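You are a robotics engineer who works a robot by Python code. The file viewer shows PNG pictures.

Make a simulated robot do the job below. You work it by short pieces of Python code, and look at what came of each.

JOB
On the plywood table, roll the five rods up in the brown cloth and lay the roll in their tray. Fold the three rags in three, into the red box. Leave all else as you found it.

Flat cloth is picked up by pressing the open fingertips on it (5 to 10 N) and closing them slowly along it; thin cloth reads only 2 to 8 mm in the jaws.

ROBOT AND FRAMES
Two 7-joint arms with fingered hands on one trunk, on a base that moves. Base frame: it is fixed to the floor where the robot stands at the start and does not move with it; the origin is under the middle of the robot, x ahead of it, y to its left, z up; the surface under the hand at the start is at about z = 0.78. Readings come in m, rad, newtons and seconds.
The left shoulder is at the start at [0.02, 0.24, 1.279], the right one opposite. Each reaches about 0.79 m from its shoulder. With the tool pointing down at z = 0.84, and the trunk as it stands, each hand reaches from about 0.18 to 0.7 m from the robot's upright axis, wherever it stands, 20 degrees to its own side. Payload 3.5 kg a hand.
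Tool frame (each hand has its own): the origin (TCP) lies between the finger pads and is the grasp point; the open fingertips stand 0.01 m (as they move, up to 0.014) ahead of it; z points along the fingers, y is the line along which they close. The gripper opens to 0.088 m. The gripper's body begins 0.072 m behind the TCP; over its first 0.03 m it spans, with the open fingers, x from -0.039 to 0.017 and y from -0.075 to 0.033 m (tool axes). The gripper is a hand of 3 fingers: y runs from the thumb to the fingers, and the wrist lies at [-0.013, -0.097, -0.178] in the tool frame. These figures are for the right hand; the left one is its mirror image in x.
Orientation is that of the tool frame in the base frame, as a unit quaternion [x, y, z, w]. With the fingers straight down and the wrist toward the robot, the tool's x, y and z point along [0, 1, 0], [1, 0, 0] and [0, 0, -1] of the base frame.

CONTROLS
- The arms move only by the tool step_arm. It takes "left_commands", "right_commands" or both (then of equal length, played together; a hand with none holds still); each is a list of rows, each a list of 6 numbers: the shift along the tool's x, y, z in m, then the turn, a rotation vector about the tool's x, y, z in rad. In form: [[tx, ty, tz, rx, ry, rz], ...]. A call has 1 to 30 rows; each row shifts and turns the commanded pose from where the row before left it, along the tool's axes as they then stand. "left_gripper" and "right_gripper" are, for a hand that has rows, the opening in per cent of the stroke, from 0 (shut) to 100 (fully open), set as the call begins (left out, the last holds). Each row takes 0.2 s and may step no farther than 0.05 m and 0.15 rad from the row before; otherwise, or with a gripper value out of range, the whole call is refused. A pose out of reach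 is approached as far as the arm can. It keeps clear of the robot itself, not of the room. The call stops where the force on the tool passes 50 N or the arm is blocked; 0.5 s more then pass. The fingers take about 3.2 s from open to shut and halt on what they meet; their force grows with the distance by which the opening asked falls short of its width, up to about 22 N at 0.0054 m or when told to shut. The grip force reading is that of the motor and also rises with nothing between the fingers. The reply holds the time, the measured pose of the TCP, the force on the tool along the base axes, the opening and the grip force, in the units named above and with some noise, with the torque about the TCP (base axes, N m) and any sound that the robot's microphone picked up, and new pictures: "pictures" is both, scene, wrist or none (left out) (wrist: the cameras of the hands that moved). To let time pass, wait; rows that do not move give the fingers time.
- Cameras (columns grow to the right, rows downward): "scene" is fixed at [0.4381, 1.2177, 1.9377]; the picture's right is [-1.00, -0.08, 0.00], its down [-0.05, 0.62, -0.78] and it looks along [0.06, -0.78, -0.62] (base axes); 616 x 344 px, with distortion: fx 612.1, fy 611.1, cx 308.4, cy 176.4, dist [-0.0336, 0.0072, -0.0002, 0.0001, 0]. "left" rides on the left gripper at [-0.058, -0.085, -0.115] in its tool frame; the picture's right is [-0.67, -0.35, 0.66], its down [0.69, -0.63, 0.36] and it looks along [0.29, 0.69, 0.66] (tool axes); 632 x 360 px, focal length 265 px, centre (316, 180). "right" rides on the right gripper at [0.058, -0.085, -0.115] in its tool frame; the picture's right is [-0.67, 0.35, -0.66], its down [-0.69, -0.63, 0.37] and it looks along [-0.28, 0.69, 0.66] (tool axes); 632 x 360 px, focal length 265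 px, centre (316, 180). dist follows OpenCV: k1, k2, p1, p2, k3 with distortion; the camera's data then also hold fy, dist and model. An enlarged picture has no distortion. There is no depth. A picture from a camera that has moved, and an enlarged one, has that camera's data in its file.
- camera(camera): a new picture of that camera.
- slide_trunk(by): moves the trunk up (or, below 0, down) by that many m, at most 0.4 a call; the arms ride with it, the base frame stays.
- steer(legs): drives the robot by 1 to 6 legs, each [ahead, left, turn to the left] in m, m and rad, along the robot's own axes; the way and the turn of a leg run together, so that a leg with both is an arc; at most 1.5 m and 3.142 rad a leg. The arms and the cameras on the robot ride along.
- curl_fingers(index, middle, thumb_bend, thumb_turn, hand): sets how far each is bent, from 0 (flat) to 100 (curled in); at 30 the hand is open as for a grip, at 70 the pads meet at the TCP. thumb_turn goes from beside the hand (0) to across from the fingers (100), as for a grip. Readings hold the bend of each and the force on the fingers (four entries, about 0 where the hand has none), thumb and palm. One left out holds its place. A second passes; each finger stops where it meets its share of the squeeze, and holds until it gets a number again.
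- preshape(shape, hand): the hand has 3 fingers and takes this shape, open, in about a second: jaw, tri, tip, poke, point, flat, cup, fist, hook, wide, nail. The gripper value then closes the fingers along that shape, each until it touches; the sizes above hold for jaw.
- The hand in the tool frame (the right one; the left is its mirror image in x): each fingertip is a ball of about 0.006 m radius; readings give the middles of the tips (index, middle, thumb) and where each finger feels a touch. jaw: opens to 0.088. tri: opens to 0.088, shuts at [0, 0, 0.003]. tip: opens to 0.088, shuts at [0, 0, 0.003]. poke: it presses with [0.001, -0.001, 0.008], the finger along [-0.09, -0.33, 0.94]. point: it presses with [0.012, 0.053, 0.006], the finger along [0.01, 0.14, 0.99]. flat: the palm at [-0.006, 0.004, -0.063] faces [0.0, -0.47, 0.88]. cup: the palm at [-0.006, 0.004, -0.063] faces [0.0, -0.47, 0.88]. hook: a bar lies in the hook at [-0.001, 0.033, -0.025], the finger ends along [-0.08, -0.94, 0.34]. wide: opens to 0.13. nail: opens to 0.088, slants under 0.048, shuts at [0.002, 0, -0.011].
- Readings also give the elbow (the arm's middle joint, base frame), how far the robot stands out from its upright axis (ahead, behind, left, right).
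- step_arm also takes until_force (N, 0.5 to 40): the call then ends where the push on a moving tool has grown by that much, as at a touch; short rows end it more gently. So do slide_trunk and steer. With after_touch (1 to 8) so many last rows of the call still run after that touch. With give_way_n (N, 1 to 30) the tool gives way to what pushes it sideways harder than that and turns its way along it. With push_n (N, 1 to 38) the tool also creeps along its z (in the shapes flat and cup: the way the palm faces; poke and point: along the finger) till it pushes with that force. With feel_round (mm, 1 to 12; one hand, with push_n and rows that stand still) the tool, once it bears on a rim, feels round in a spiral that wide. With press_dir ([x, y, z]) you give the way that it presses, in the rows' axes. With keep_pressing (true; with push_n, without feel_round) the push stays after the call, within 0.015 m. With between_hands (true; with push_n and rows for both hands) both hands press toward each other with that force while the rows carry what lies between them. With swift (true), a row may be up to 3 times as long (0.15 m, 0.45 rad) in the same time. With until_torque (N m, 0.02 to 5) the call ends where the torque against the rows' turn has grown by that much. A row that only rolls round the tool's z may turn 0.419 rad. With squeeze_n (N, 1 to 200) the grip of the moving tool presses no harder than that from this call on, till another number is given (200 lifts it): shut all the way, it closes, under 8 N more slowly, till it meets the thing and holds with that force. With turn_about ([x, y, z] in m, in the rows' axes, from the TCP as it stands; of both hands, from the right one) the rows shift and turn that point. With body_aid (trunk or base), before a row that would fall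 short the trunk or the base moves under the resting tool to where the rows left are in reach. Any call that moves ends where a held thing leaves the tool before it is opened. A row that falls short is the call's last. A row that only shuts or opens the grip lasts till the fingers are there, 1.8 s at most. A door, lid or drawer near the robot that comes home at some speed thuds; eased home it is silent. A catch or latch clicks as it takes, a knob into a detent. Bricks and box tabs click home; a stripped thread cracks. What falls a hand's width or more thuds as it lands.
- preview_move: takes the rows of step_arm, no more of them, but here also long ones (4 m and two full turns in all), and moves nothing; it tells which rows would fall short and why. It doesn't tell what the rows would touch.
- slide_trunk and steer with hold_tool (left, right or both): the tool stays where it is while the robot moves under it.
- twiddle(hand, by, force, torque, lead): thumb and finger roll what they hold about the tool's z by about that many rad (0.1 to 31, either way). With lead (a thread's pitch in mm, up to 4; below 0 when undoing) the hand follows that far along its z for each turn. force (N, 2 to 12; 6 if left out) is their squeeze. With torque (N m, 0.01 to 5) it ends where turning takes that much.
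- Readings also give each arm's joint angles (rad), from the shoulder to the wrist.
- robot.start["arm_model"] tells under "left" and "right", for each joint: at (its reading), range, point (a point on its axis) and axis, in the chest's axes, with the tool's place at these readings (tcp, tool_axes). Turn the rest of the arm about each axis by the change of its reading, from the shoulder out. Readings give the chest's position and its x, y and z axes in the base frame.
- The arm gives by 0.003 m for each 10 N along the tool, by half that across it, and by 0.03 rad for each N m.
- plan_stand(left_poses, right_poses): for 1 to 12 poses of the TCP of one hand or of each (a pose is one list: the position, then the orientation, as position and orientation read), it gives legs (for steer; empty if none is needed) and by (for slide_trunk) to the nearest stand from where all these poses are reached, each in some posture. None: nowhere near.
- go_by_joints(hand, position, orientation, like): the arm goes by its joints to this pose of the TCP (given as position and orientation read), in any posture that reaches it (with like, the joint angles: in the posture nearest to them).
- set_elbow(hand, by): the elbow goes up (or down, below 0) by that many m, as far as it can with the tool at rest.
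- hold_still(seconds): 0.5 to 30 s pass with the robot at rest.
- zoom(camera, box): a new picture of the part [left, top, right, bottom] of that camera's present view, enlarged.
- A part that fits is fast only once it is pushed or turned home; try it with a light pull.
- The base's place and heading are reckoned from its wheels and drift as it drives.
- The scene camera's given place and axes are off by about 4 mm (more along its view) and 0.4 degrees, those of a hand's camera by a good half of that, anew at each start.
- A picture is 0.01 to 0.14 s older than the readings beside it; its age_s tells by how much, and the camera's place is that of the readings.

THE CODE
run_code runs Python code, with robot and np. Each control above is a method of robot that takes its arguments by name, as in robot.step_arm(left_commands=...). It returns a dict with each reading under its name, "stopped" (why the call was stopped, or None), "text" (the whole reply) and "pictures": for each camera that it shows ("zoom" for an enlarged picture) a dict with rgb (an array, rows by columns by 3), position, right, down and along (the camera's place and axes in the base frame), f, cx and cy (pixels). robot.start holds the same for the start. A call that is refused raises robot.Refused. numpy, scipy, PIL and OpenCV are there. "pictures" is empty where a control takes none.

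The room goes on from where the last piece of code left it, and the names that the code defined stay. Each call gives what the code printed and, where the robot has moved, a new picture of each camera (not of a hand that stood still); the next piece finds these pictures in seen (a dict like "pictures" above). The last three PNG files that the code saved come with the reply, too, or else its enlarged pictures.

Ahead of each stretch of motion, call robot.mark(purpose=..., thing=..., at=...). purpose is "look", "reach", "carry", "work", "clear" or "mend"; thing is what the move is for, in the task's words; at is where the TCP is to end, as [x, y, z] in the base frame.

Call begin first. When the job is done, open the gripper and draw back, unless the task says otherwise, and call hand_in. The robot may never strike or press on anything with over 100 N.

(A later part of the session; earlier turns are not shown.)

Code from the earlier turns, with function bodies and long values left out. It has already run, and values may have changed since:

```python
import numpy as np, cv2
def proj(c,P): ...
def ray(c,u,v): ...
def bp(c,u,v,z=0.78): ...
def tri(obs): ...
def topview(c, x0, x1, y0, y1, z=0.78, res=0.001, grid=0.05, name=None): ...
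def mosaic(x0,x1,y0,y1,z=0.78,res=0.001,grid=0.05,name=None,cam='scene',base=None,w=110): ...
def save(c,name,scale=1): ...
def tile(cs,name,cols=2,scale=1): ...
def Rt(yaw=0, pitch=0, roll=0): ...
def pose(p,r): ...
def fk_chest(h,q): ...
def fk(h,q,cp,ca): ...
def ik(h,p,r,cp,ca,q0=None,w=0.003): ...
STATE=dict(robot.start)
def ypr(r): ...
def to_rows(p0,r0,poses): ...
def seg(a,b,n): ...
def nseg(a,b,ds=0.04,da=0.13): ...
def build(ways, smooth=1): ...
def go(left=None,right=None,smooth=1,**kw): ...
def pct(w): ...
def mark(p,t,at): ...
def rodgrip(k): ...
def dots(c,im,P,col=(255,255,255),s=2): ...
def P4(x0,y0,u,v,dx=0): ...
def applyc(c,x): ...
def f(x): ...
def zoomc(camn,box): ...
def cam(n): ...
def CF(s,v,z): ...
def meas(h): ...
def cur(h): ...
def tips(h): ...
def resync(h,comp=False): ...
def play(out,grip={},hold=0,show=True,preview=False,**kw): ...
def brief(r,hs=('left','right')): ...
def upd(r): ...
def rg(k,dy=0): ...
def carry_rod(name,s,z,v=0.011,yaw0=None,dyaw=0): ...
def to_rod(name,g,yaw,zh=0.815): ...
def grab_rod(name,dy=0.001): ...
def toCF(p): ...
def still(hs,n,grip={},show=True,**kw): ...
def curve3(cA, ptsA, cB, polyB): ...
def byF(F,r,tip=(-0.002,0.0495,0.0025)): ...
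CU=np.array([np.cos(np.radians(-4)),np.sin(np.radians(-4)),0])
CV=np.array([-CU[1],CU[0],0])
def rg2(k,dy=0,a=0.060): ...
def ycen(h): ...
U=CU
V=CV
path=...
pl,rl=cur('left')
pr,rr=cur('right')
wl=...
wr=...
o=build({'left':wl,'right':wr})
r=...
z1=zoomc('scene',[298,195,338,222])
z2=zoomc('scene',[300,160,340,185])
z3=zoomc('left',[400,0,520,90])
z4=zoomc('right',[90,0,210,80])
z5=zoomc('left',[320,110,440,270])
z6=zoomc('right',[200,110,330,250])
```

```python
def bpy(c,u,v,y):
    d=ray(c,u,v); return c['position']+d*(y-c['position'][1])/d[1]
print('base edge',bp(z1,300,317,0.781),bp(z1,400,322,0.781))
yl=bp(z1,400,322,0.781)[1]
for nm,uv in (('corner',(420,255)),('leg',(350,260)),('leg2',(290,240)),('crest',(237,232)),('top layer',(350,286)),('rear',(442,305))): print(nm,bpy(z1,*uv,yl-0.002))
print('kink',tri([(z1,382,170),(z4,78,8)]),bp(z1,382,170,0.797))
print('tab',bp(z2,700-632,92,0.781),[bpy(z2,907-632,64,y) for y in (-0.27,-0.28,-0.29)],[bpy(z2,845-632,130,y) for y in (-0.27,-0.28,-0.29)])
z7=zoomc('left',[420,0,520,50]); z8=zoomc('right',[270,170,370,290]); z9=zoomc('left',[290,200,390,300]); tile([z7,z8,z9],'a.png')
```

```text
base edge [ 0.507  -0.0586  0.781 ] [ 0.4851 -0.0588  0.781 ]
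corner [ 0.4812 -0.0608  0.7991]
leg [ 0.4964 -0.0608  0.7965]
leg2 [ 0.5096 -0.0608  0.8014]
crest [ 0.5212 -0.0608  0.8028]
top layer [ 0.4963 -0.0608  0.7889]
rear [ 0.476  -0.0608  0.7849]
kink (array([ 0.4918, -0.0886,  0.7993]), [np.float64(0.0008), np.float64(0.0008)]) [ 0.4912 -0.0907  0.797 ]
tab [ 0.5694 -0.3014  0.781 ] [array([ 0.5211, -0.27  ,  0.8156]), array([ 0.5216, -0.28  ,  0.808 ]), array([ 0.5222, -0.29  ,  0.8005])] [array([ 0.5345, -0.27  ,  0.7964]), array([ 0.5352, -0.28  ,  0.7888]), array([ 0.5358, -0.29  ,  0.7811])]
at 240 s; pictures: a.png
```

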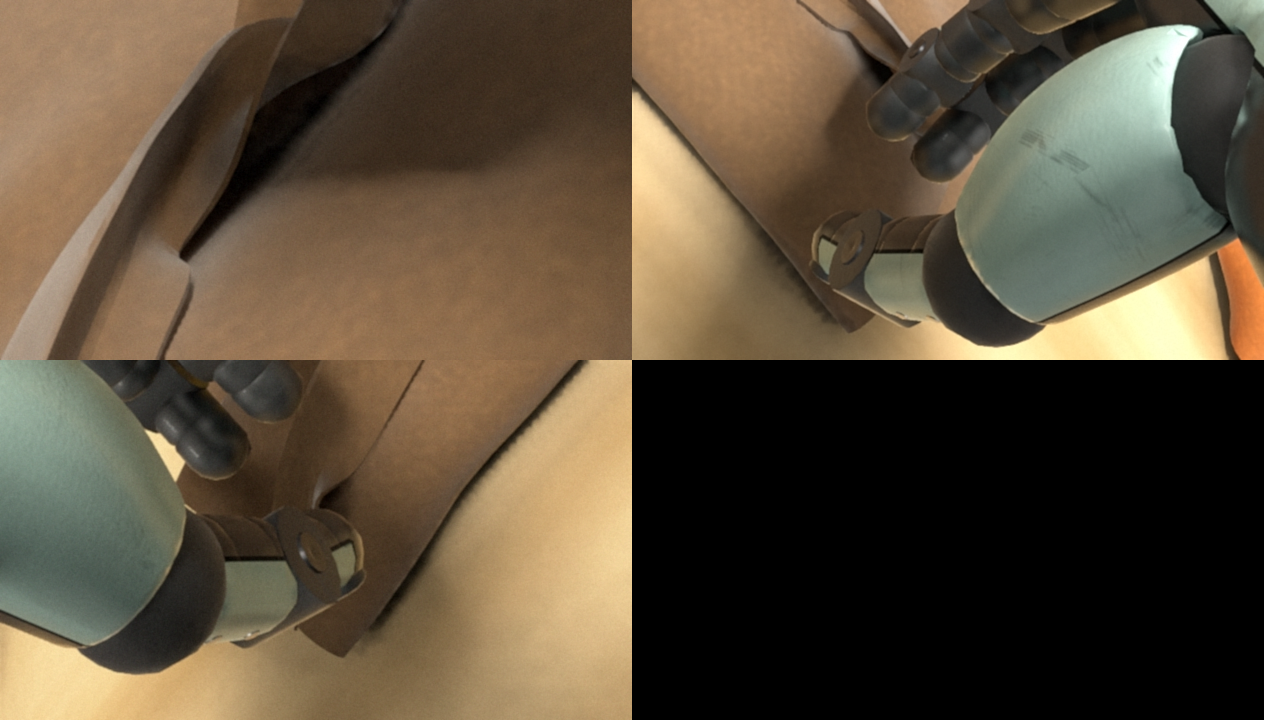

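```python
resync('left');resync('right')
tl=np.array([0.489,-0.072,0.7995]); tr_=np.array([0.529,-0.268,0.8025])
wl=[(tl+[-0.001,0,0.022],Rt(-16,5),0.01),(tl,Rt(-18,12),0.006)]
wr=[(tr_+[-0.006,0,0.026],Rt(2,-18),0.015),(tr_,Rt(2,-20),0.007)]
o=build({'left':wl,'right':wr}); r=play(o,preview=True)
if 'every row' in r['text']:
    mark('work','brown cloth',tl); r=play(o,grip={'left':pct(0.024),'right':pct(0.028)})
    z1=zoomc('scene',[298,195,338,222]); z2=zoomc('scene',[300,160,340,185]); z3=zoomc('left',[280,170,400,300]); z4=zoomc('right',[230,170,350,300]); tile([z1,z2,z3,z4],'a.png')
```

```text
8 rows; every row is in reach
  err left [-0.6  0.7 -0.3]
  err right [-0.7  0.6 -0.1]
t 242.3 stopped None
  left [ 0.4884 -0.0713  0.7992] ypr [-18.3  11.7   0.2] F [-0.7, -0.1, 0.7] gap 0.0238 gf 0.0 ff [0.0, 0.0, 0.0, 0.0, 0.0, 0.0] elb [0.319, 0.264, 0.931]
  right [ 0.5283 -0.2674  0.8024] ypr [  2.  -20.1  -0.1] F [-0.7, -0.9, 0.4] gap 0.0283 gf 0.0 ff [0.0, 0.0, 0.0, 0.0, 0.0, 0.0] elb [0.314, -0.484, 0.918]
at 243 s; pictures: scene, right, left, a.png
```

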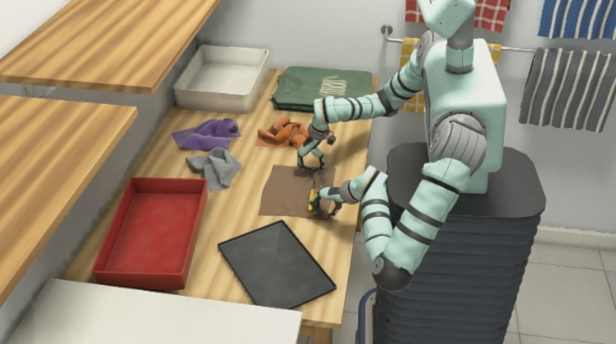

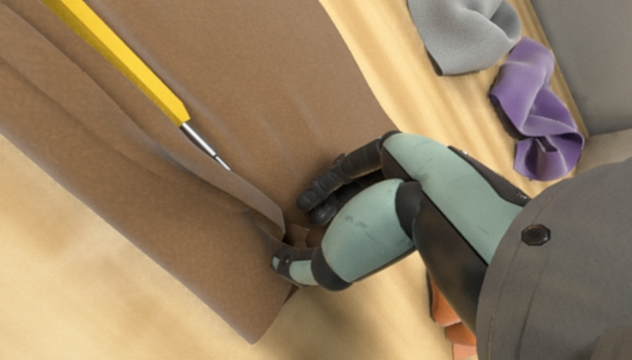

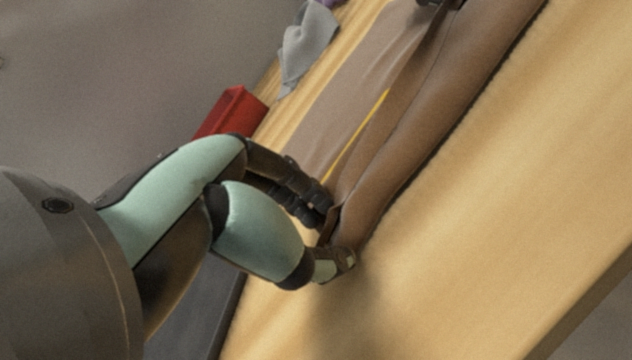

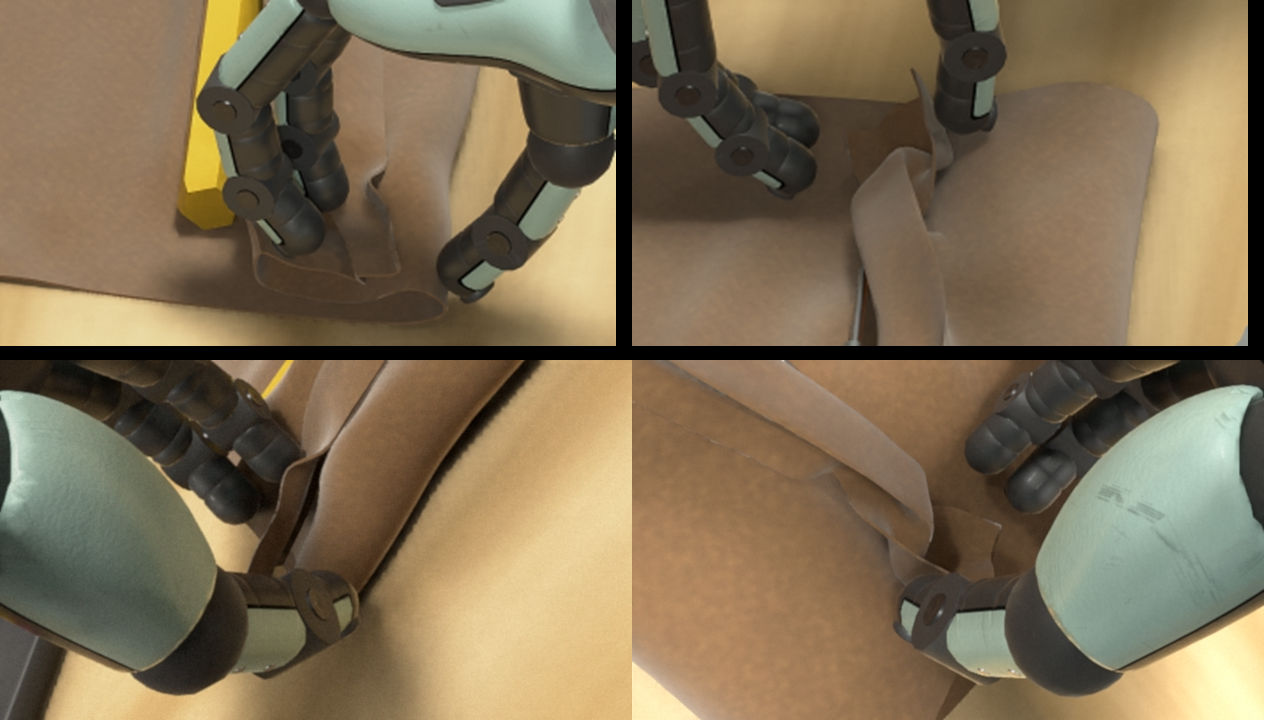

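```python
r=go(left=[(tl+[0.001,0,0.003],Rt(-18,10))],right=[(tr_+[-0.001,0,0],Rt(2,-20))],grip={'left':0,'right':0},hold=8,smooth=0,squeeze_n=12)
z1=zoomc('scene',[298,195,338,222]); z2=zoomc('scene',[300,160,340,185])
pl,pr=cur('left')[0],cur('right')[0]
wl=[(pl+[0.006,-0.001,0.014],Rt(-16,4),0.007),(np.array([0.522,-0.076,0.829]),Rt(-13,-10),0.008)]
wr=[(pr+[0.001,0.001,0.005],Rt(2,-20),0.007),(np.array([0.532,-0.265,0.814]),Rt(2,-22),0.008)]
mark('work','brown cloth',wl[-1][0])
r=go(left=wl,right=wr)
z3=zoomc('scene',[295,190,345,222]); z4=zoomc('scene',[295,158,345,190]); tile([z1,z2,z3,z4],'a.png')
```

```text
err left [-0.9  0.7 -0.2]
  err right [-0.5  0.3 -0.1]
t 248.0 stopped None
  left [ 0.4891 -0.0713  0.8023] ypr [-18.2  10.   -0. ] F [0.07, -0.99, 0.85] gap 0.0 gf 11.6 ff [0.1, 0.0, 0.1, 0.1, 0.1, 0.0] elb [0.322, 0.262, 0.931]
  right [ 0.5275 -0.2677  0.8024] ypr [  2.  -20.1  -0.2] F [0.03, -0.4, 0.9] gap 0.0 gf 12.5 ff [0.0, 0.1, 0.0, 0.0, 0.0, 0.1] elb [0.313, -0.485, 0.918]
  err left [ 0.1  0.4 -0.5]
  err right [-0.2  0.4  0.2]
t 250.1 stopped None
  left [ 0.5221 -0.0756  0.8285] ypr [-13.  -10.    0.2] F [-1.6, -0.3, 0.6] gap 0.0 gf 12.2 ff [0.1, 0.1, 0.1, 0.0, 0.0, 0.0] elb [0.367, 0.209, 0.935]
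  right [ 0.5318 -0.2646  0.8142] ypr [  1.9 -21.9  -0.2] F [-1.4, -0.5, 0.4] gap 0.0 gf 2.5 ff [0.1, 0.1, 0.1, 0.0, 0.0, 0.0] elb [0.327, -0.4809, 0.923]
at 250 s; pictures: scene, right, left, a.png
```

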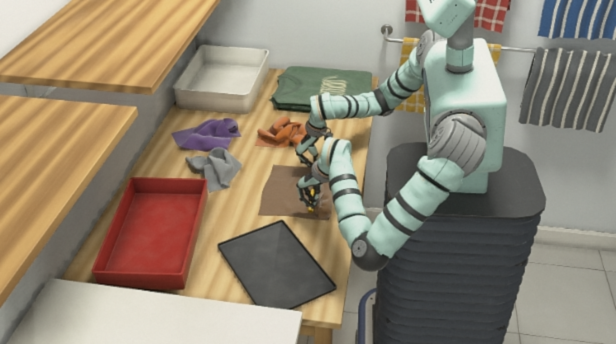

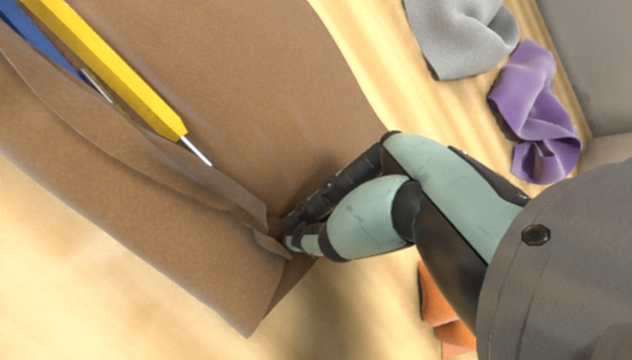

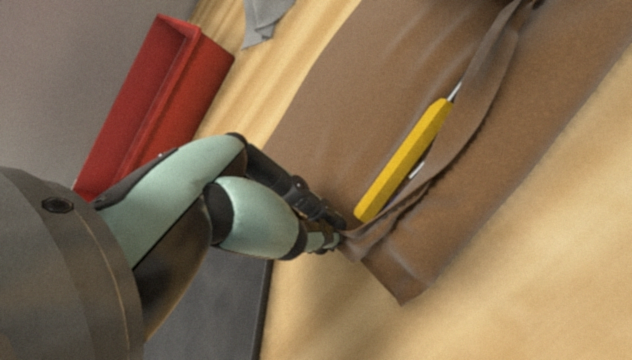

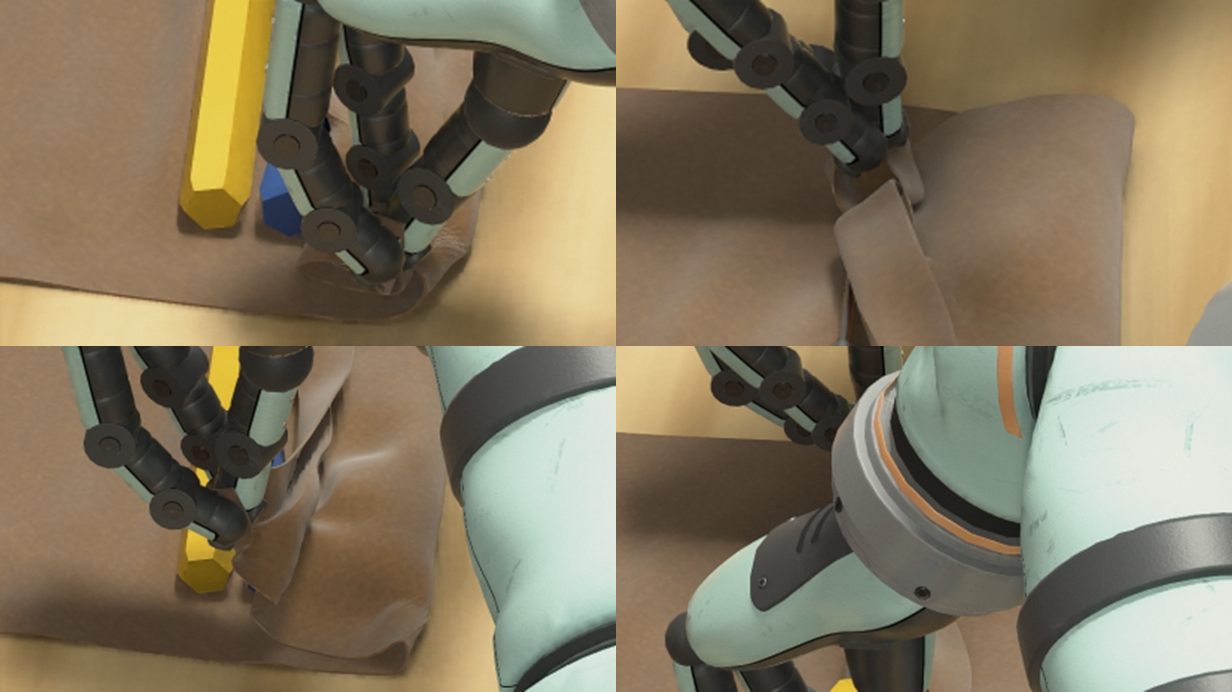

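```python
a=topview(cam('right'),0.45,0.60,-0.31,-0.04,z=0.798,res=0.0004,grid=0.02); b=topview(cam('left'),0.45,0.60,-0.31,-0.04,z=0.798,res=0.0004,grid=0.02); tile([b,a],'a.png')
z3=zoomc('left',[380,60,520,220]); z4=zoomc('right',[60,70,300,270]); tile([z3,z4],'b.png')
```

```text
at 253 s; pictures: a.png, b.png
```

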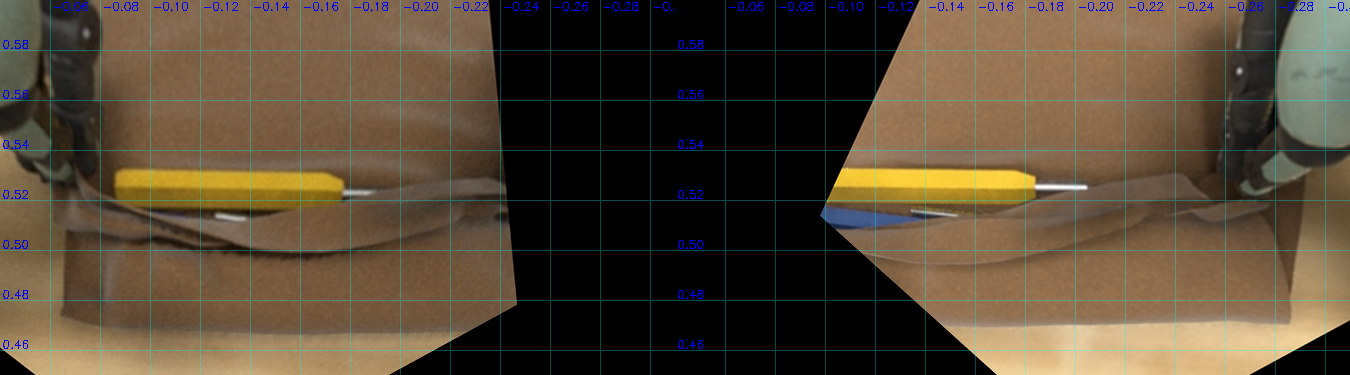

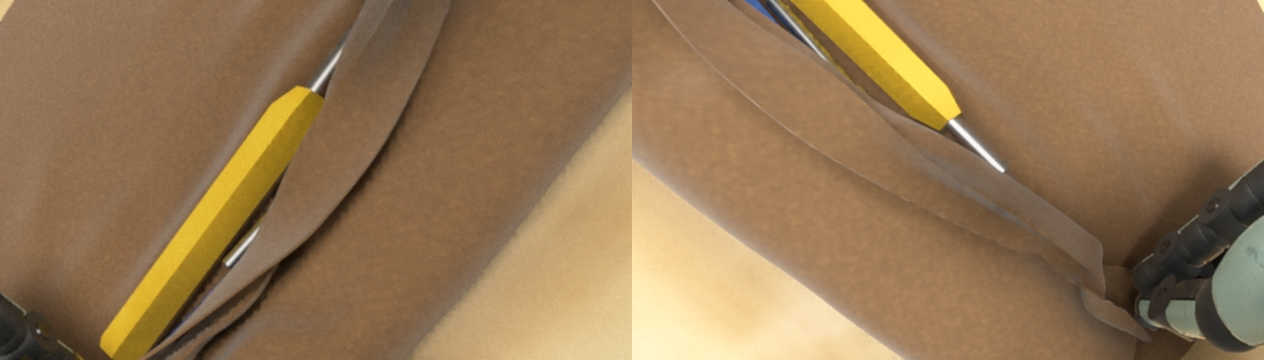

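```python
resync('right')
TH=(0,-0.0265,0.003)
Rr=Rt(22,20)
wr=[([0.52,-0.25,0.835],Rt(10,-8),0.02),(byF([0.480,-0.182,0.825],Rr,TH),Rr,0.02),(byF([0.482,-0.178,0.8035],Rr,TH),Rr,0.008)]
wl=[([0.523,-0.076,0.8285],Rt(-16,-10)),([0.526,-0.077,0.826],Rt(-24,-10)),([0.528,-0.077,0.825],Rt(-25,-10))]
o=build({'left':wl,'right':wr}); r=play(o,preview=True)
if 'every row' in r['text']:
    mark('work','brown cloth',wr[-1][0]); r=play(o,grip={'right':pct(0.04)})
    print(tips('right'))
    r=go(right=[(byF([0.505,-0.178,0.8035],Rr,TH),Rr,0.005)],smooth=0)
    z3=zoomc('left',[380,40,540,220]); z4=zoomc('right',[200,130,380,320]); tile([z3,z4],'b.png')
```

```text
11 rows; every row is in reach
  err left [-0.6  0.9 -0.1]
  err right [-0.3  0.2 -0.3]
t 257.9 stopped None
  left [ 0.5274 -0.0761  0.8249] ypr [-24.9 -10.3   0.3] F [-1.5, 0.3, 0.2] gap 0.0 gf 11.9 ff [0.0, 0.1, 0.0, 0.0, 0.0, 0.0] elb [0.375, 0.222, 0.946]
  right [ 0.5038 -0.1689  0.8151] ypr [21.6 19.9  0.3] F [0.7, -0.4, -1.2] gap 0.0398 gf 0.1 ff [0.0, 0.0, 0.0, 0.0, 0.0, 0.1] elb [0.259, -0.5, 0.906]
[[ 0.5255 -0.1548  0.8211]
 [ 0.5309 -0.1679  0.8211]
 [ 0.4818 -0.178   0.8038]]
  err right [ 0.1  0.2 -0.4]
t 259.4 stopped None
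  right [ 0.5272 -0.1689  0.815 ] ypr [21.6 19.8  0.4] F [-0.2, 0.6, -0.1] gap 0.0398 gf 0.0 ff [0.0, 0.0, 0.1, 0.0, 0.1, 0.0] elb [0.278, -0.499, 0.912]
at 259 s; pictures: scene, right, left, b.png
```

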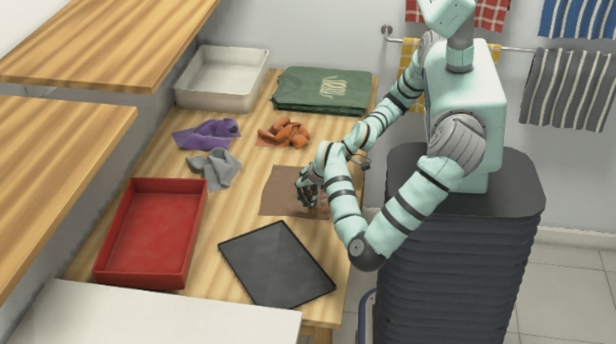

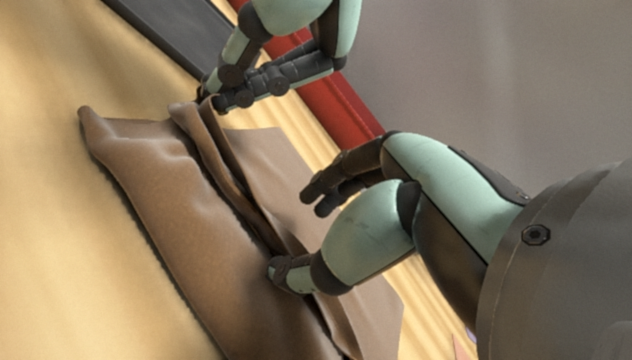

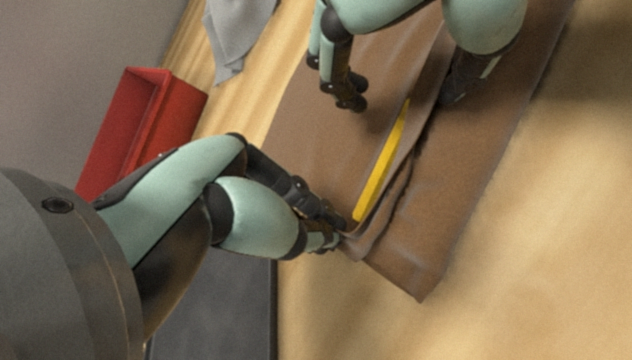

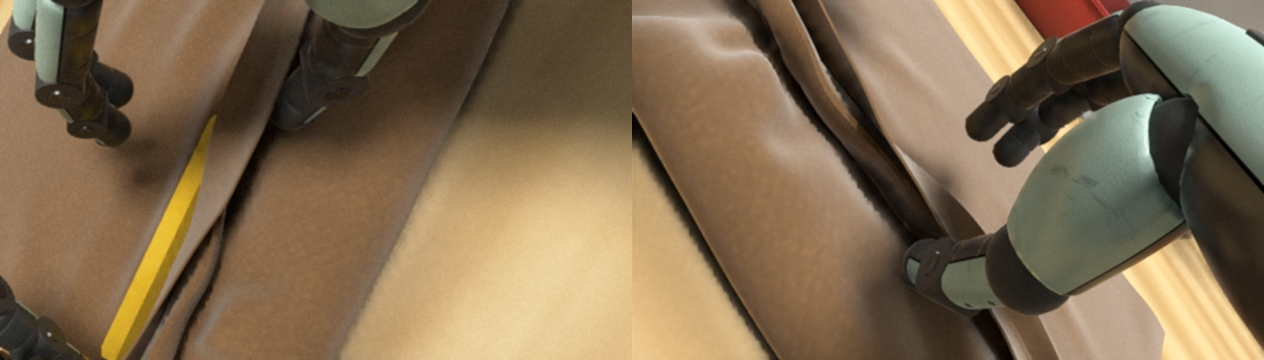

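```python
wr=[(byF([0.534,-0.178,0.8045],Rr,TH),Rr,0.006),(byF([0.547,-0.178,0.800],Rt(22,16),TH),Rt(22,16),0.005),(byF([0.553,-0.178,0.792],Rt(22,14),TH),Rt(22,14),0.004)]
wl=[([0.552,-0.077,0.815],Rt(-25,-16)),([0.561,-0.077,0.805],Rt(-25,-19)),([0.561,-0.077,0.796],Rt(-25,-20))]
o=build({'left':wl,'right':wr}); r=play(o,preview=True)
if 'every row' in r['text']:
    mark('work','brown cloth',wr[-1][0]); r=play(o)
    z3=zoomc('left',[300,40,560,320]); z4=zoomc('right',[60,60,420,360]); z1=zoomc('scene',[280,160,350,222]); tile([z3,z4,z1],'b.png')
```

```text
12 rows; every row is in reach
  err left [-0.2  0.1 -0.6]
  err right [ 0.2  0.3 -0.3]
t 262.1 stopped None
  left [ 0.5608 -0.0769  0.7954] ypr [-24.8 -19.7   0.2] F [-1.5, 0.5, 1.9] gap 0.0 gf 12.0 ff [0.1, 0.0, 0.0, 0.1, 0.1, 0.0] elb [0.399, 0.197, 0.956]
  right [ 0.5764 -0.1683  0.801 ] ypr [22.2 13.9 -0.1] F [0.2, -0.6, 0.8] gap 0.0398 gf 0.0 ff [0.0, 0.1, 0.0, 0.0, 0.1, 0.0] elb [0.325, -0.487, 0.925]
at 262 s; pictures: scene, right, left, b.png
```

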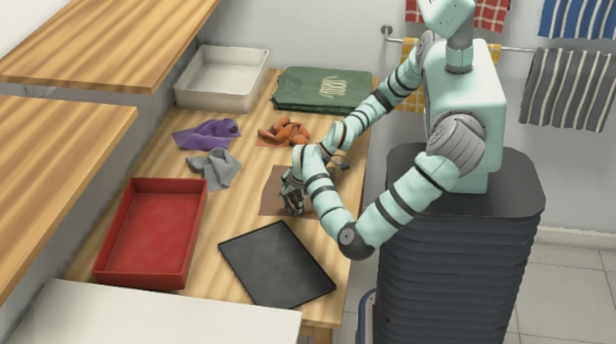

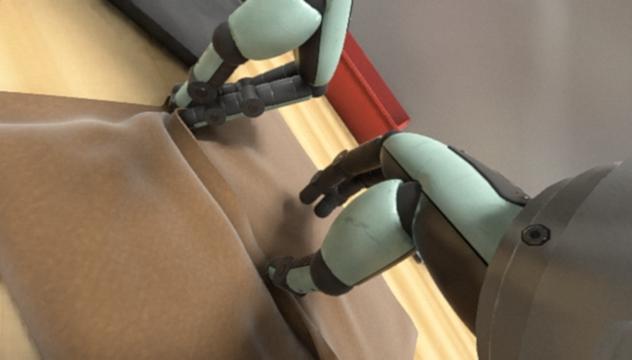

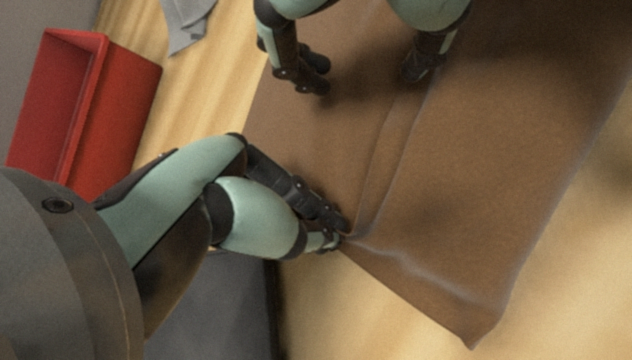

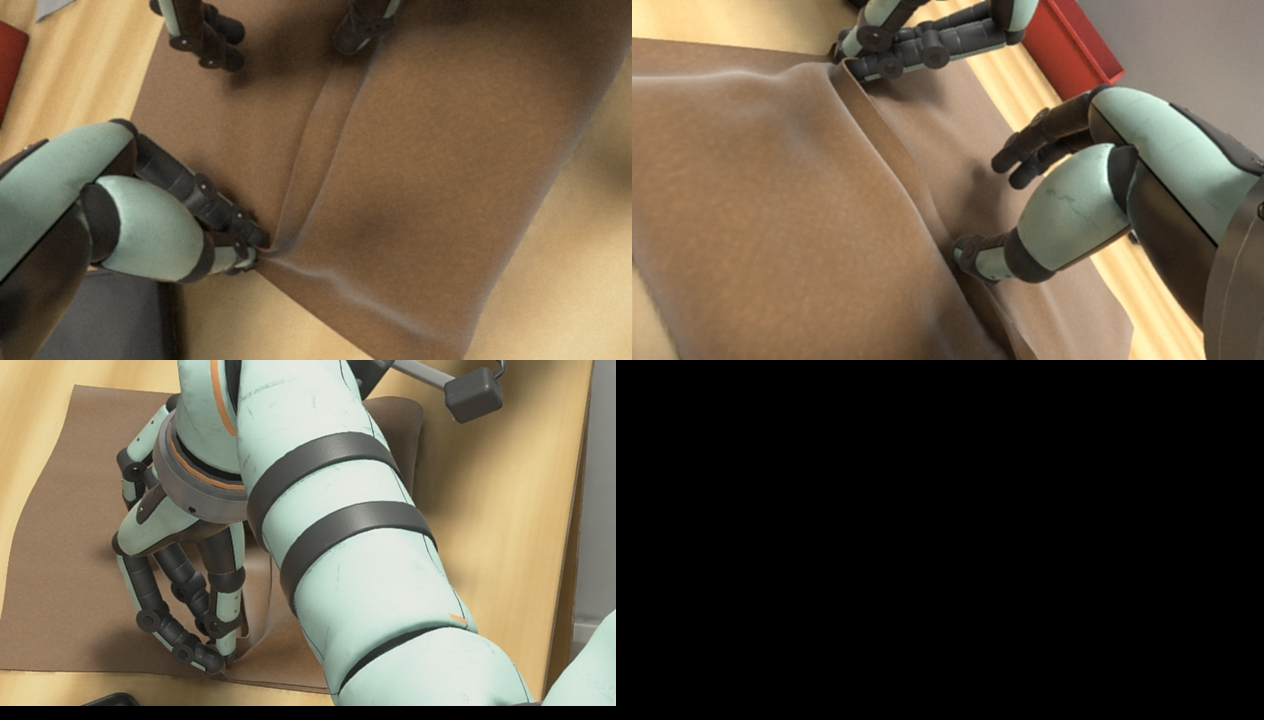

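```python
p,rr=cur('right')
mark('reach','roll',[0.47,-0.19,0.85])
wr=[(p+[0.002,0,0.022],rr,0.011),(np.array([0.53,-0.185,0.848]),Rt(12,12),0.02),(np.array([0.47,-0.185,0.85]),Rt(2,10),0.025)]
o=build({'right':wr}); r=play(o,preview=True)
r=play(o)
r=upd(robot.preshape(shape='flat',hand='right')); brief(r,['right']); print(STATE['right_fingertips'],STATE['right_bend'],tips('right'))
z1=zoomc('scene',[275,150,375,222]); save(z1,'a.png',2)
```

```text
9 rows; every row is in reach
  err right [0.  0.6 0. ]
t 264.3 stopped None
  right [ 0.47   -0.1844  0.85  ] ypr [ 2.1 10.1 -0.1] F [0.5, 0.0, -0.8] gap 0.0398 gf 0.1 ff [0.1, 0.0, 0.1, 0.0, 0.0, 0.0] elb [0.233, -0.43, 0.874]
t 265.2 stopped None
  right [ 0.4702 -0.1847  0.85  ] ypr [ 1.7  9.9 -0.1] F [-0.2, -0.4, 0.3] gap 0.0805 gf 0.2 ff [0.0, 0.1, 0.1, 0.1, 0.0, 0.0] elb [0.232, -0.428, 0.873]
[[0.0093, 0.0763, -0.017], [-0.009, 0.0831, -0.0097], [0.0378, 0.0442, -0.0378]] [5.0, 6.0, 34.0, 24.0] [[ 0.5421 -0.1732  0.8798]
 [ 0.5506 -0.1913  0.8739]
 [ 0.5061 -0.1457  0.8947]]
at 265 s; pictures: scene, right, a.png
```

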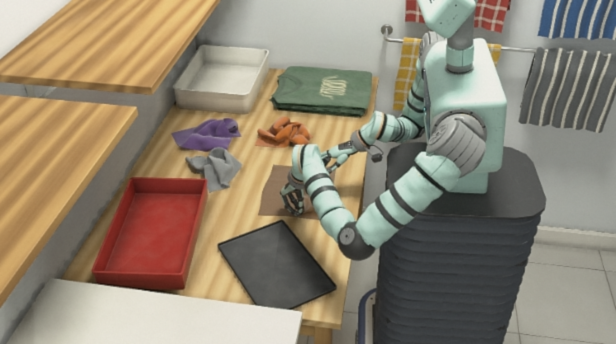

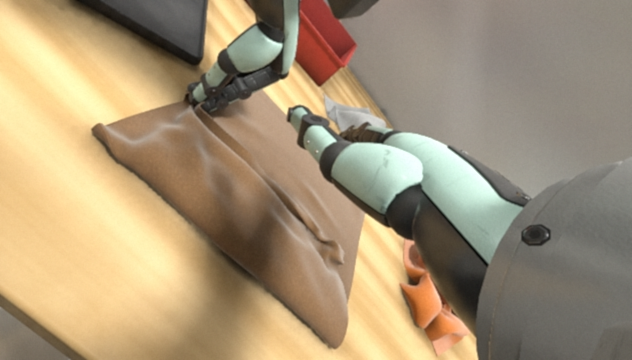

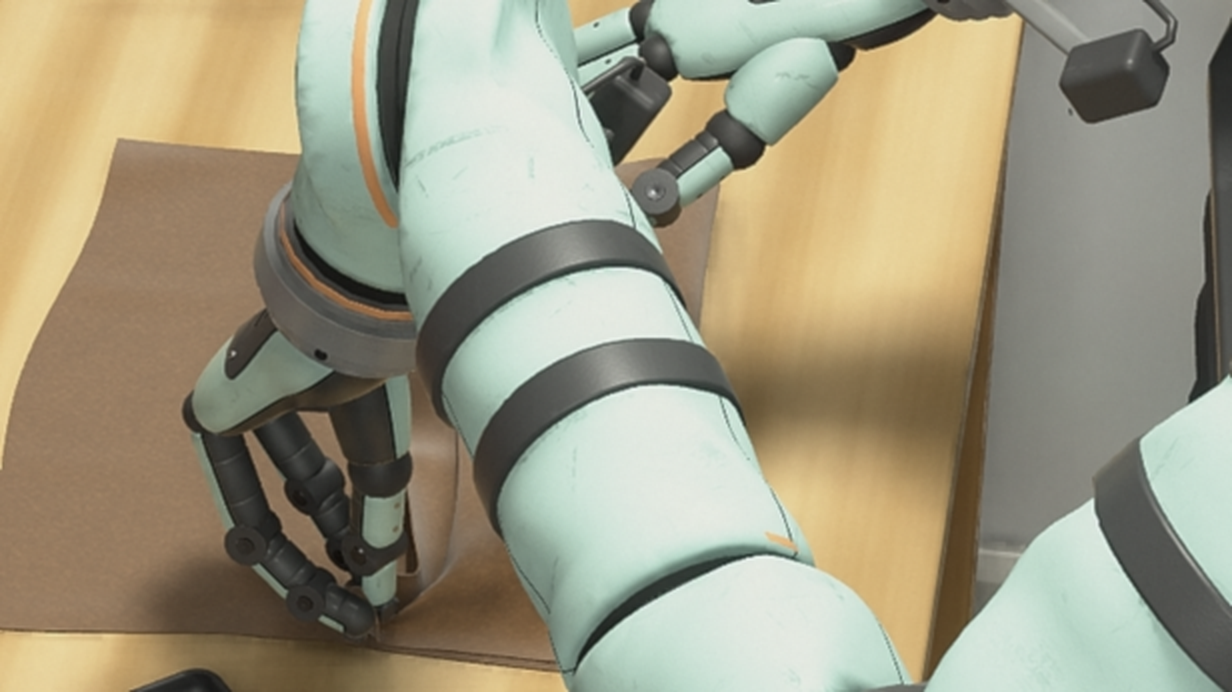

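```python
a=topview(cam('right'),0.45,0.69,-0.32,-0.04,z=0.788,res=0.0004,grid=0.02); b=topview(cam('left'),0.45,0.69,-0.32,-0.04,z=0.788,res=0.0004,grid=0.02); tile([b,a],'a.png')
save(zoomc('right',[130,80,400,355]),'b.png',1.7)
```

```text
at 265 s; pictures: a.png, b.png
```

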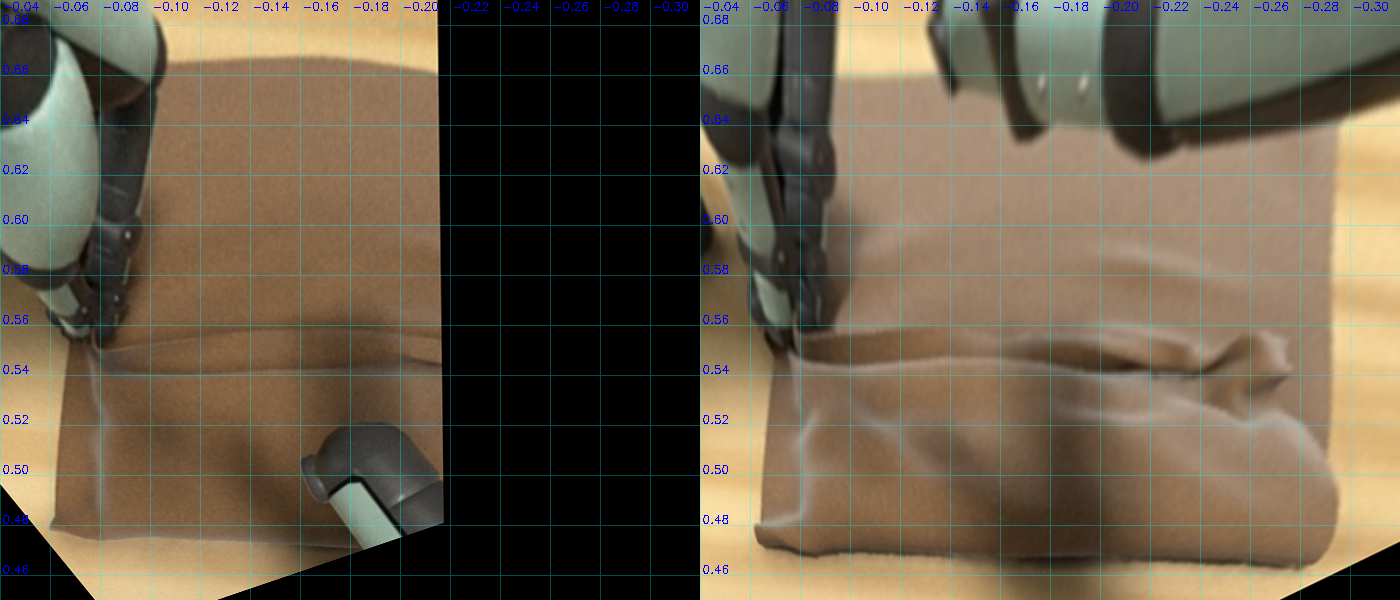

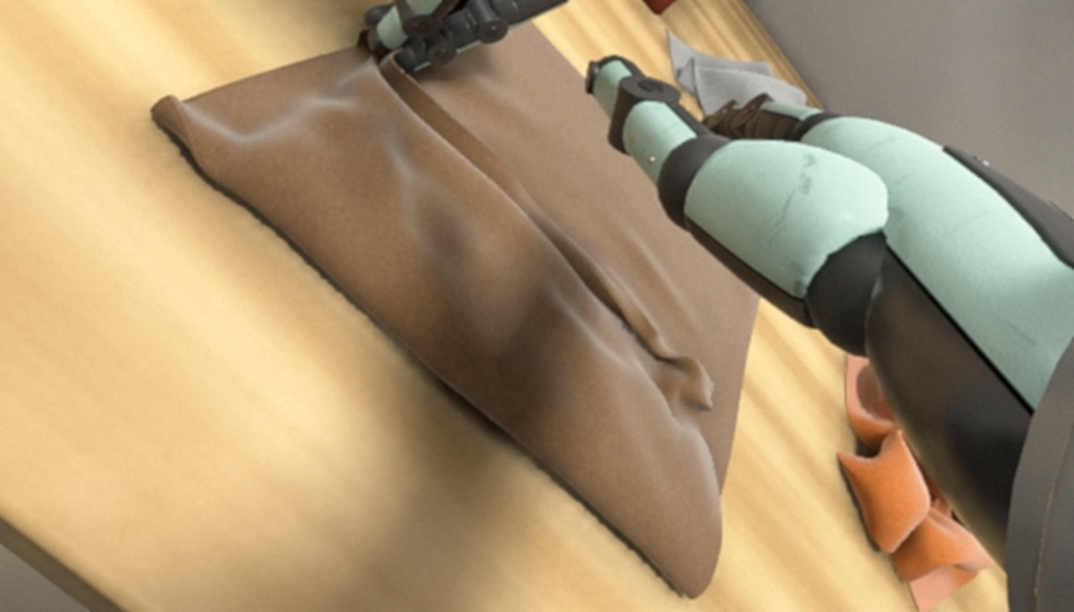

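```python
r=upd(robot.preshape(shape='jaw',hand='right'))
resync('right');resync('left')
Rr=Rt(8,-15)
mark('work','roll',byF([0.517,-0.205,0.7895],Rr))
r=go(right=[(byF([0.56,-0.205,0.83],Rt(6,-8)),Rt(6,-8),0.02),(byF([0.567,-0.205,0.808],Rr),Rr,0.012),(byF([0.566,-0.205,0.7897],Rr),Rr,0.007),(byF([0.553,-0.205,0.7897],Rr),Rr,0.007)])
pl,rl=cur('left')
r=go(right=[(byF([0.519,-0.204,0.7897],Rr),Rr,0.005)],left=[(pl+[-0.033,0.001,0.0],rl,0.005)],smooth=0)
a=topview(cam('right'),0.42,0.69,-0.32,-0.04,z=0.788,res=0.0004,grid=0.02); b=topview(cam('left'),0.42,0.69,-0.32,-0.04,z=0.788,res=0.0004,grid=0.02); tile([b,a],'a.png')
```

```text
err right [ 0.3  0.8 -0.4]
t 268.4 stopped None
  right [ 0.5063 -0.2088  0.8045] ypr [  8.1 -14.9   0.3] F [0.8, -0.4, 0.4] gap 0.0819 gf 0.1 ff [0.1, 0.0, 0.1, 0.0, 0.0, 0.0] elb [0.277, -0.415, 0.88]
  err left [0.1 0.8 0.4]
  err right [ 0.4  0.2 -0.4]
t 270.4 stopped None
  left [ 0.5277 -0.075   0.7958] ypr [-25.3 -20.1  -0.1] F [1.2, -0.5, 0.7] gap 0.0 gf 12.2 ff [0.1, 0.0, 0.0, 0.1, 0.0, 0.1] elb [0.387, 0.207, 0.949]
  right [ 0.4724 -0.2084  0.8045] ypr [  8.2 -14.9   0.3] F [1.3, 0.2, 1.6] gap 0.082 gf 0.1 ff [0.1, 0.0, 0.0, 0.0, 0.0, 0.0] elb [0.249, -0.416, 0.873]
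at 270 s; pictures: scene, right, left, a.png
```

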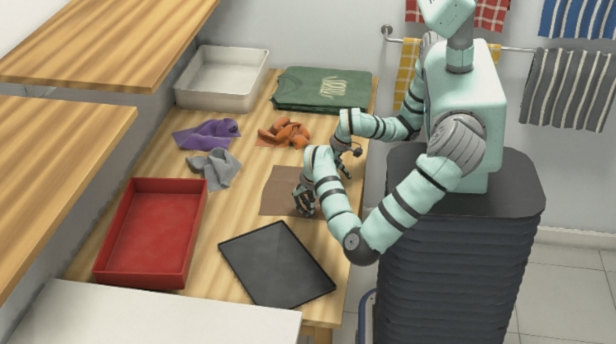

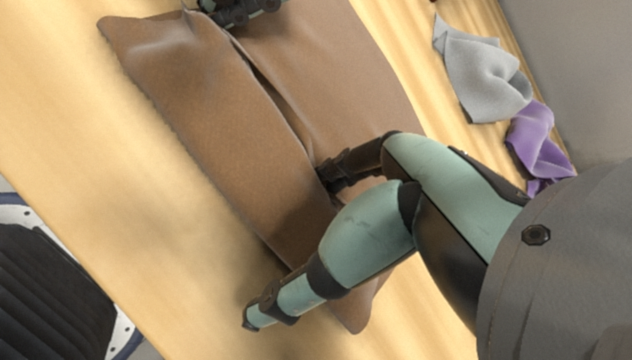

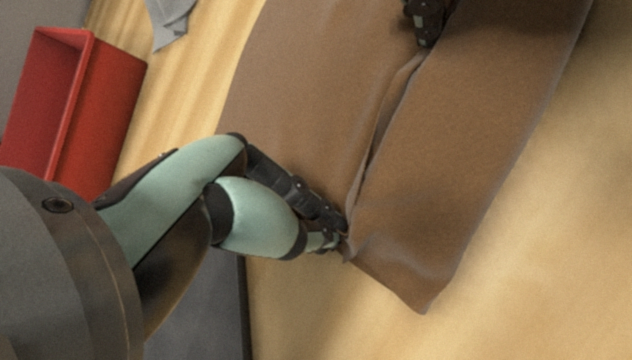

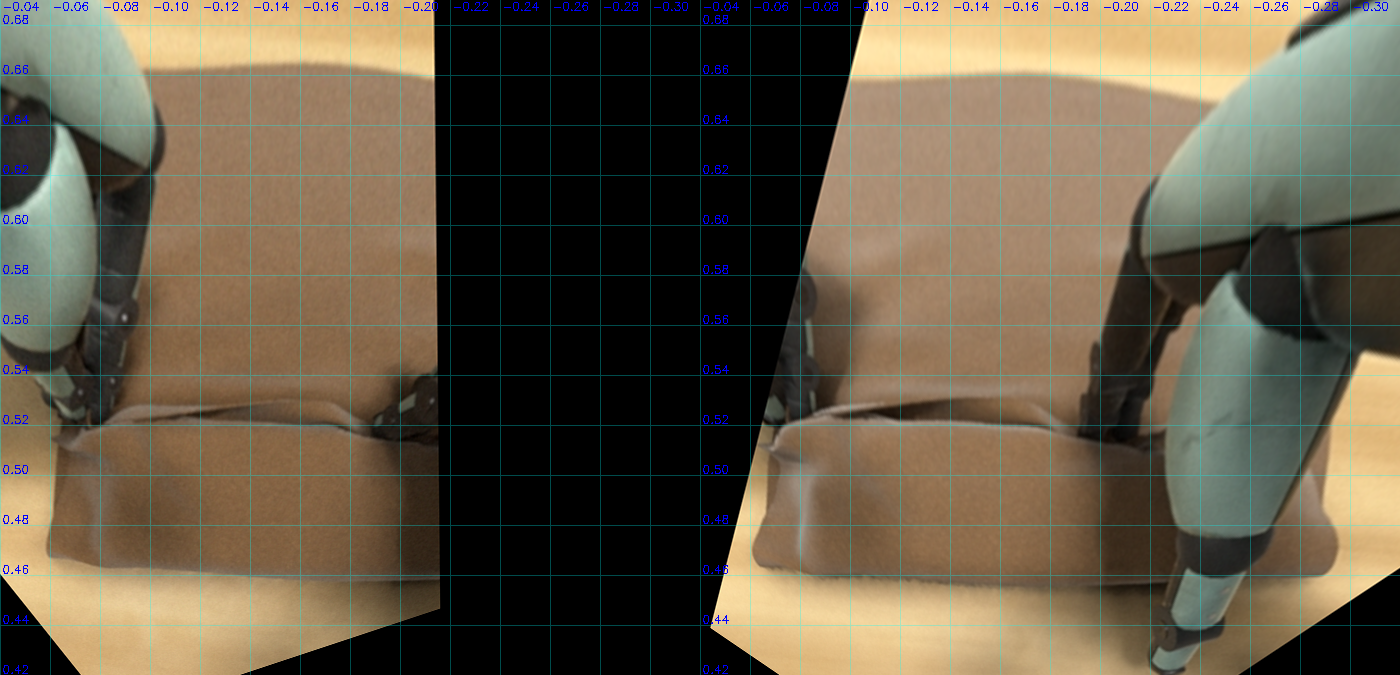

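```python
mark('clear','brown cloth',[0.60,0.0,0.85])
r=still('left',1,grip={'left':pct(0.014)})
pl,rl=cur('left');pr,rr=cur('right')
wl=[(pl+[0.012,0.012,0.012],rl,0.008),([0.575,-0.02,0.84],Rt(-50,-10),0.025),([0.60,0.01,0.85],Rt(-75,0),0.025)]
wr=[(pr+[0.008,0,0.012],rr),([0.475,-0.195,0.84],Rt(5,-3)),([0.455,-0.172,0.835],Rt(0,8))]
o=build({'left':wl,'right':wr}); r=play(o,preview=True)
r=play(o)
r=upd(robot.preshape(shape='flat',hand='right')); print(STATE['right_fingertips'])
MT=np.array([0.0,0.083,-0.0097])
def rollpose(xc,a,p,y=-0.160,zc=0.7885,yaw=0,lift=0.0):
    al=np.radians(38-p); A=np.array([xc+0.0153*np.sin(al),y,zc+0.0153*np.cos(al)+lift]); tip=A+a*np.array([np.cos(al),0,-np.sin(al)])
    Rr=Rt(yaw,p); return (tip-Rr.apply(MT),Rr)
resync('right')
o=build({'right':[rollpose(0.512,0.012,12,lift=0.02)+(0.015,),rollpose(0.512,0.012,12,lift=0.003)+(0.008,)]}); print(o['right'][-1][0]); r=play(o,preview=True)
```

```text
t 271.8 stopped None
  left [ 0.5278 -0.0751  0.7958] ypr [-25.4 -20.1  -0.1] F [1.07, -0.51, 0.63] gap 0.0122 gf 5.9 ff [0.1, 0.0, 0.0, 0.0, 0.0, 0.0] elb [0.387, 0.207, 0.949]
11 rows; every row is in reach
  err left [-61.2 -73.9 -43.5]
  err right [ 23.8 -36.  -20.3]
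t 273.0 stopped stopped in row 3 (left hand): the held thing left the tool; the commanded pose is now the measured one
  left [ 0.5388 -0.0639  0.8065] ypr [-25.4 -20.1  -0.1] F [-1.6, 0.1, -0.4] gap 0.0145 gf 0.1 ff [0.0, 0.0, 0.0, 0.1, 0.0, 0.1] elb [0.3921, 0.215, 0.956]
  right [ 0.4788 -0.208   0.8147] ypr [  8.2 -14.9   0.3] F [-0.8, -0.7, 0.1] gap 0.082 gf 0.1 ff [0.1, 0.1, 0.0, 0.0, 0.0, 0.0] elb [0.255, -0.407, 0.873]
  >> stopped in row 3 (left hand): the held thing left the tool; the commanded pose is now the measured one
[[0.0104, 0.0798, -0.0187], [-0.0091, 0.084, -0.0113], [0.0421, 0.0417, -0.0369]]
[ 0.4503 -0.16    0.7732]
8 rows; every row is in reach
at 274 s; pictures: scene, right, left
```

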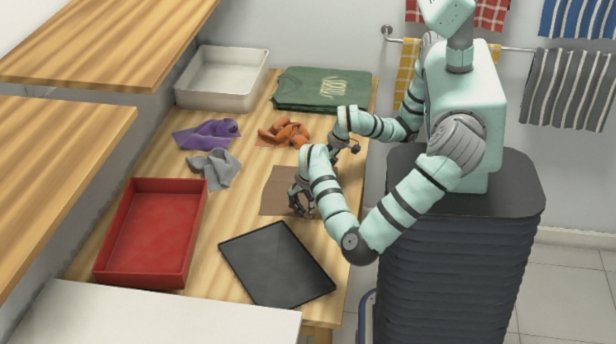

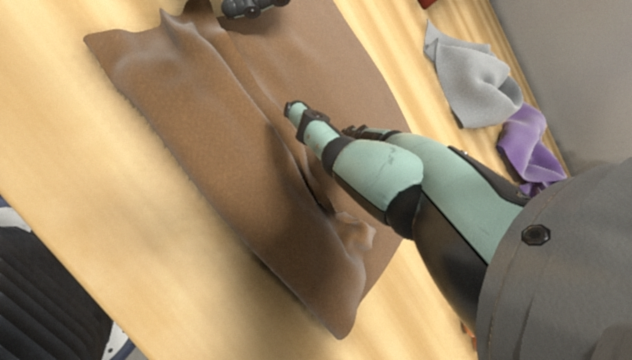

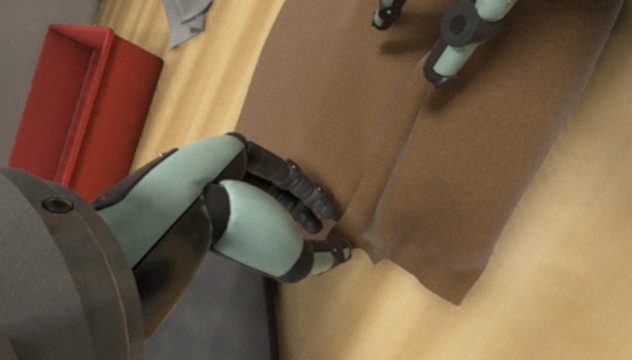

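```python
resync('left');resync('right')
pl,rl=cur('left');pr,rr=cur('right')
s1=rollpose(0.512,0.012,12,lift=0.025); s2=rollpose(0.512,0.012,12,lift=0.006)
wl=[(pl+[0.008,0.008,0.012],rl,0.012),([0.58,-0.015,0.84],Rt(-55,-8),0.025),([0.60,0.01,0.85],Rt(-75,0),0.025)]
wr=[(pr+[-0.003,0.004,0.008],Rt(7,-12)),s1,s2+(0.008,)]
o=build({'left':wl,'right':wr}); r=play(o,preview=True)
mark('reach','roll',s2[0])
r=play(o)
print(tips('right'))
z3=zoomc('left',[330,40,560,260]); z1=zoomc('scene',[285,160,365,222]); a=topview(cam('left'),0.43,0.61,-0.30,-0.04,z=0.788,res=0.0005,grid=0.02); tile([z3,z1,a],'b.png')
```

```text
10 rows; every row is in reach
  err left [-0.3 -0.4 -0.8]
  err right [-0.4  0.5 -0.4]
t 277.1 stopped None
  left [0.5997 0.0096 0.8492] ypr [-74.9   0.2   0.1] F [0.3, -1.7, 1.3] gap 0.0149 gf 0.0 ff [0.0, 0.0, 0.1, 0.0, 0.0, 0.0] elb [0.367, 0.289, 0.984]
  right [ 0.4499 -0.1595  0.7758] ypr [ 0.3 11.8 -0.2] F [1.3, 0.1, 0.7] gap 0.0 gf 0.0 ff [0.0, 0.0, 0.1, 0.0, 0.1, 0.0] elb [0.233, -0.442, 0.877]
[[ 0.5249 -0.1488  0.8129]
 [ 0.5337 -0.1695  0.8086]
 [ 0.4874 -0.125   0.825 ]]
at 277 s; pictures: scene, right, left, b.png
```

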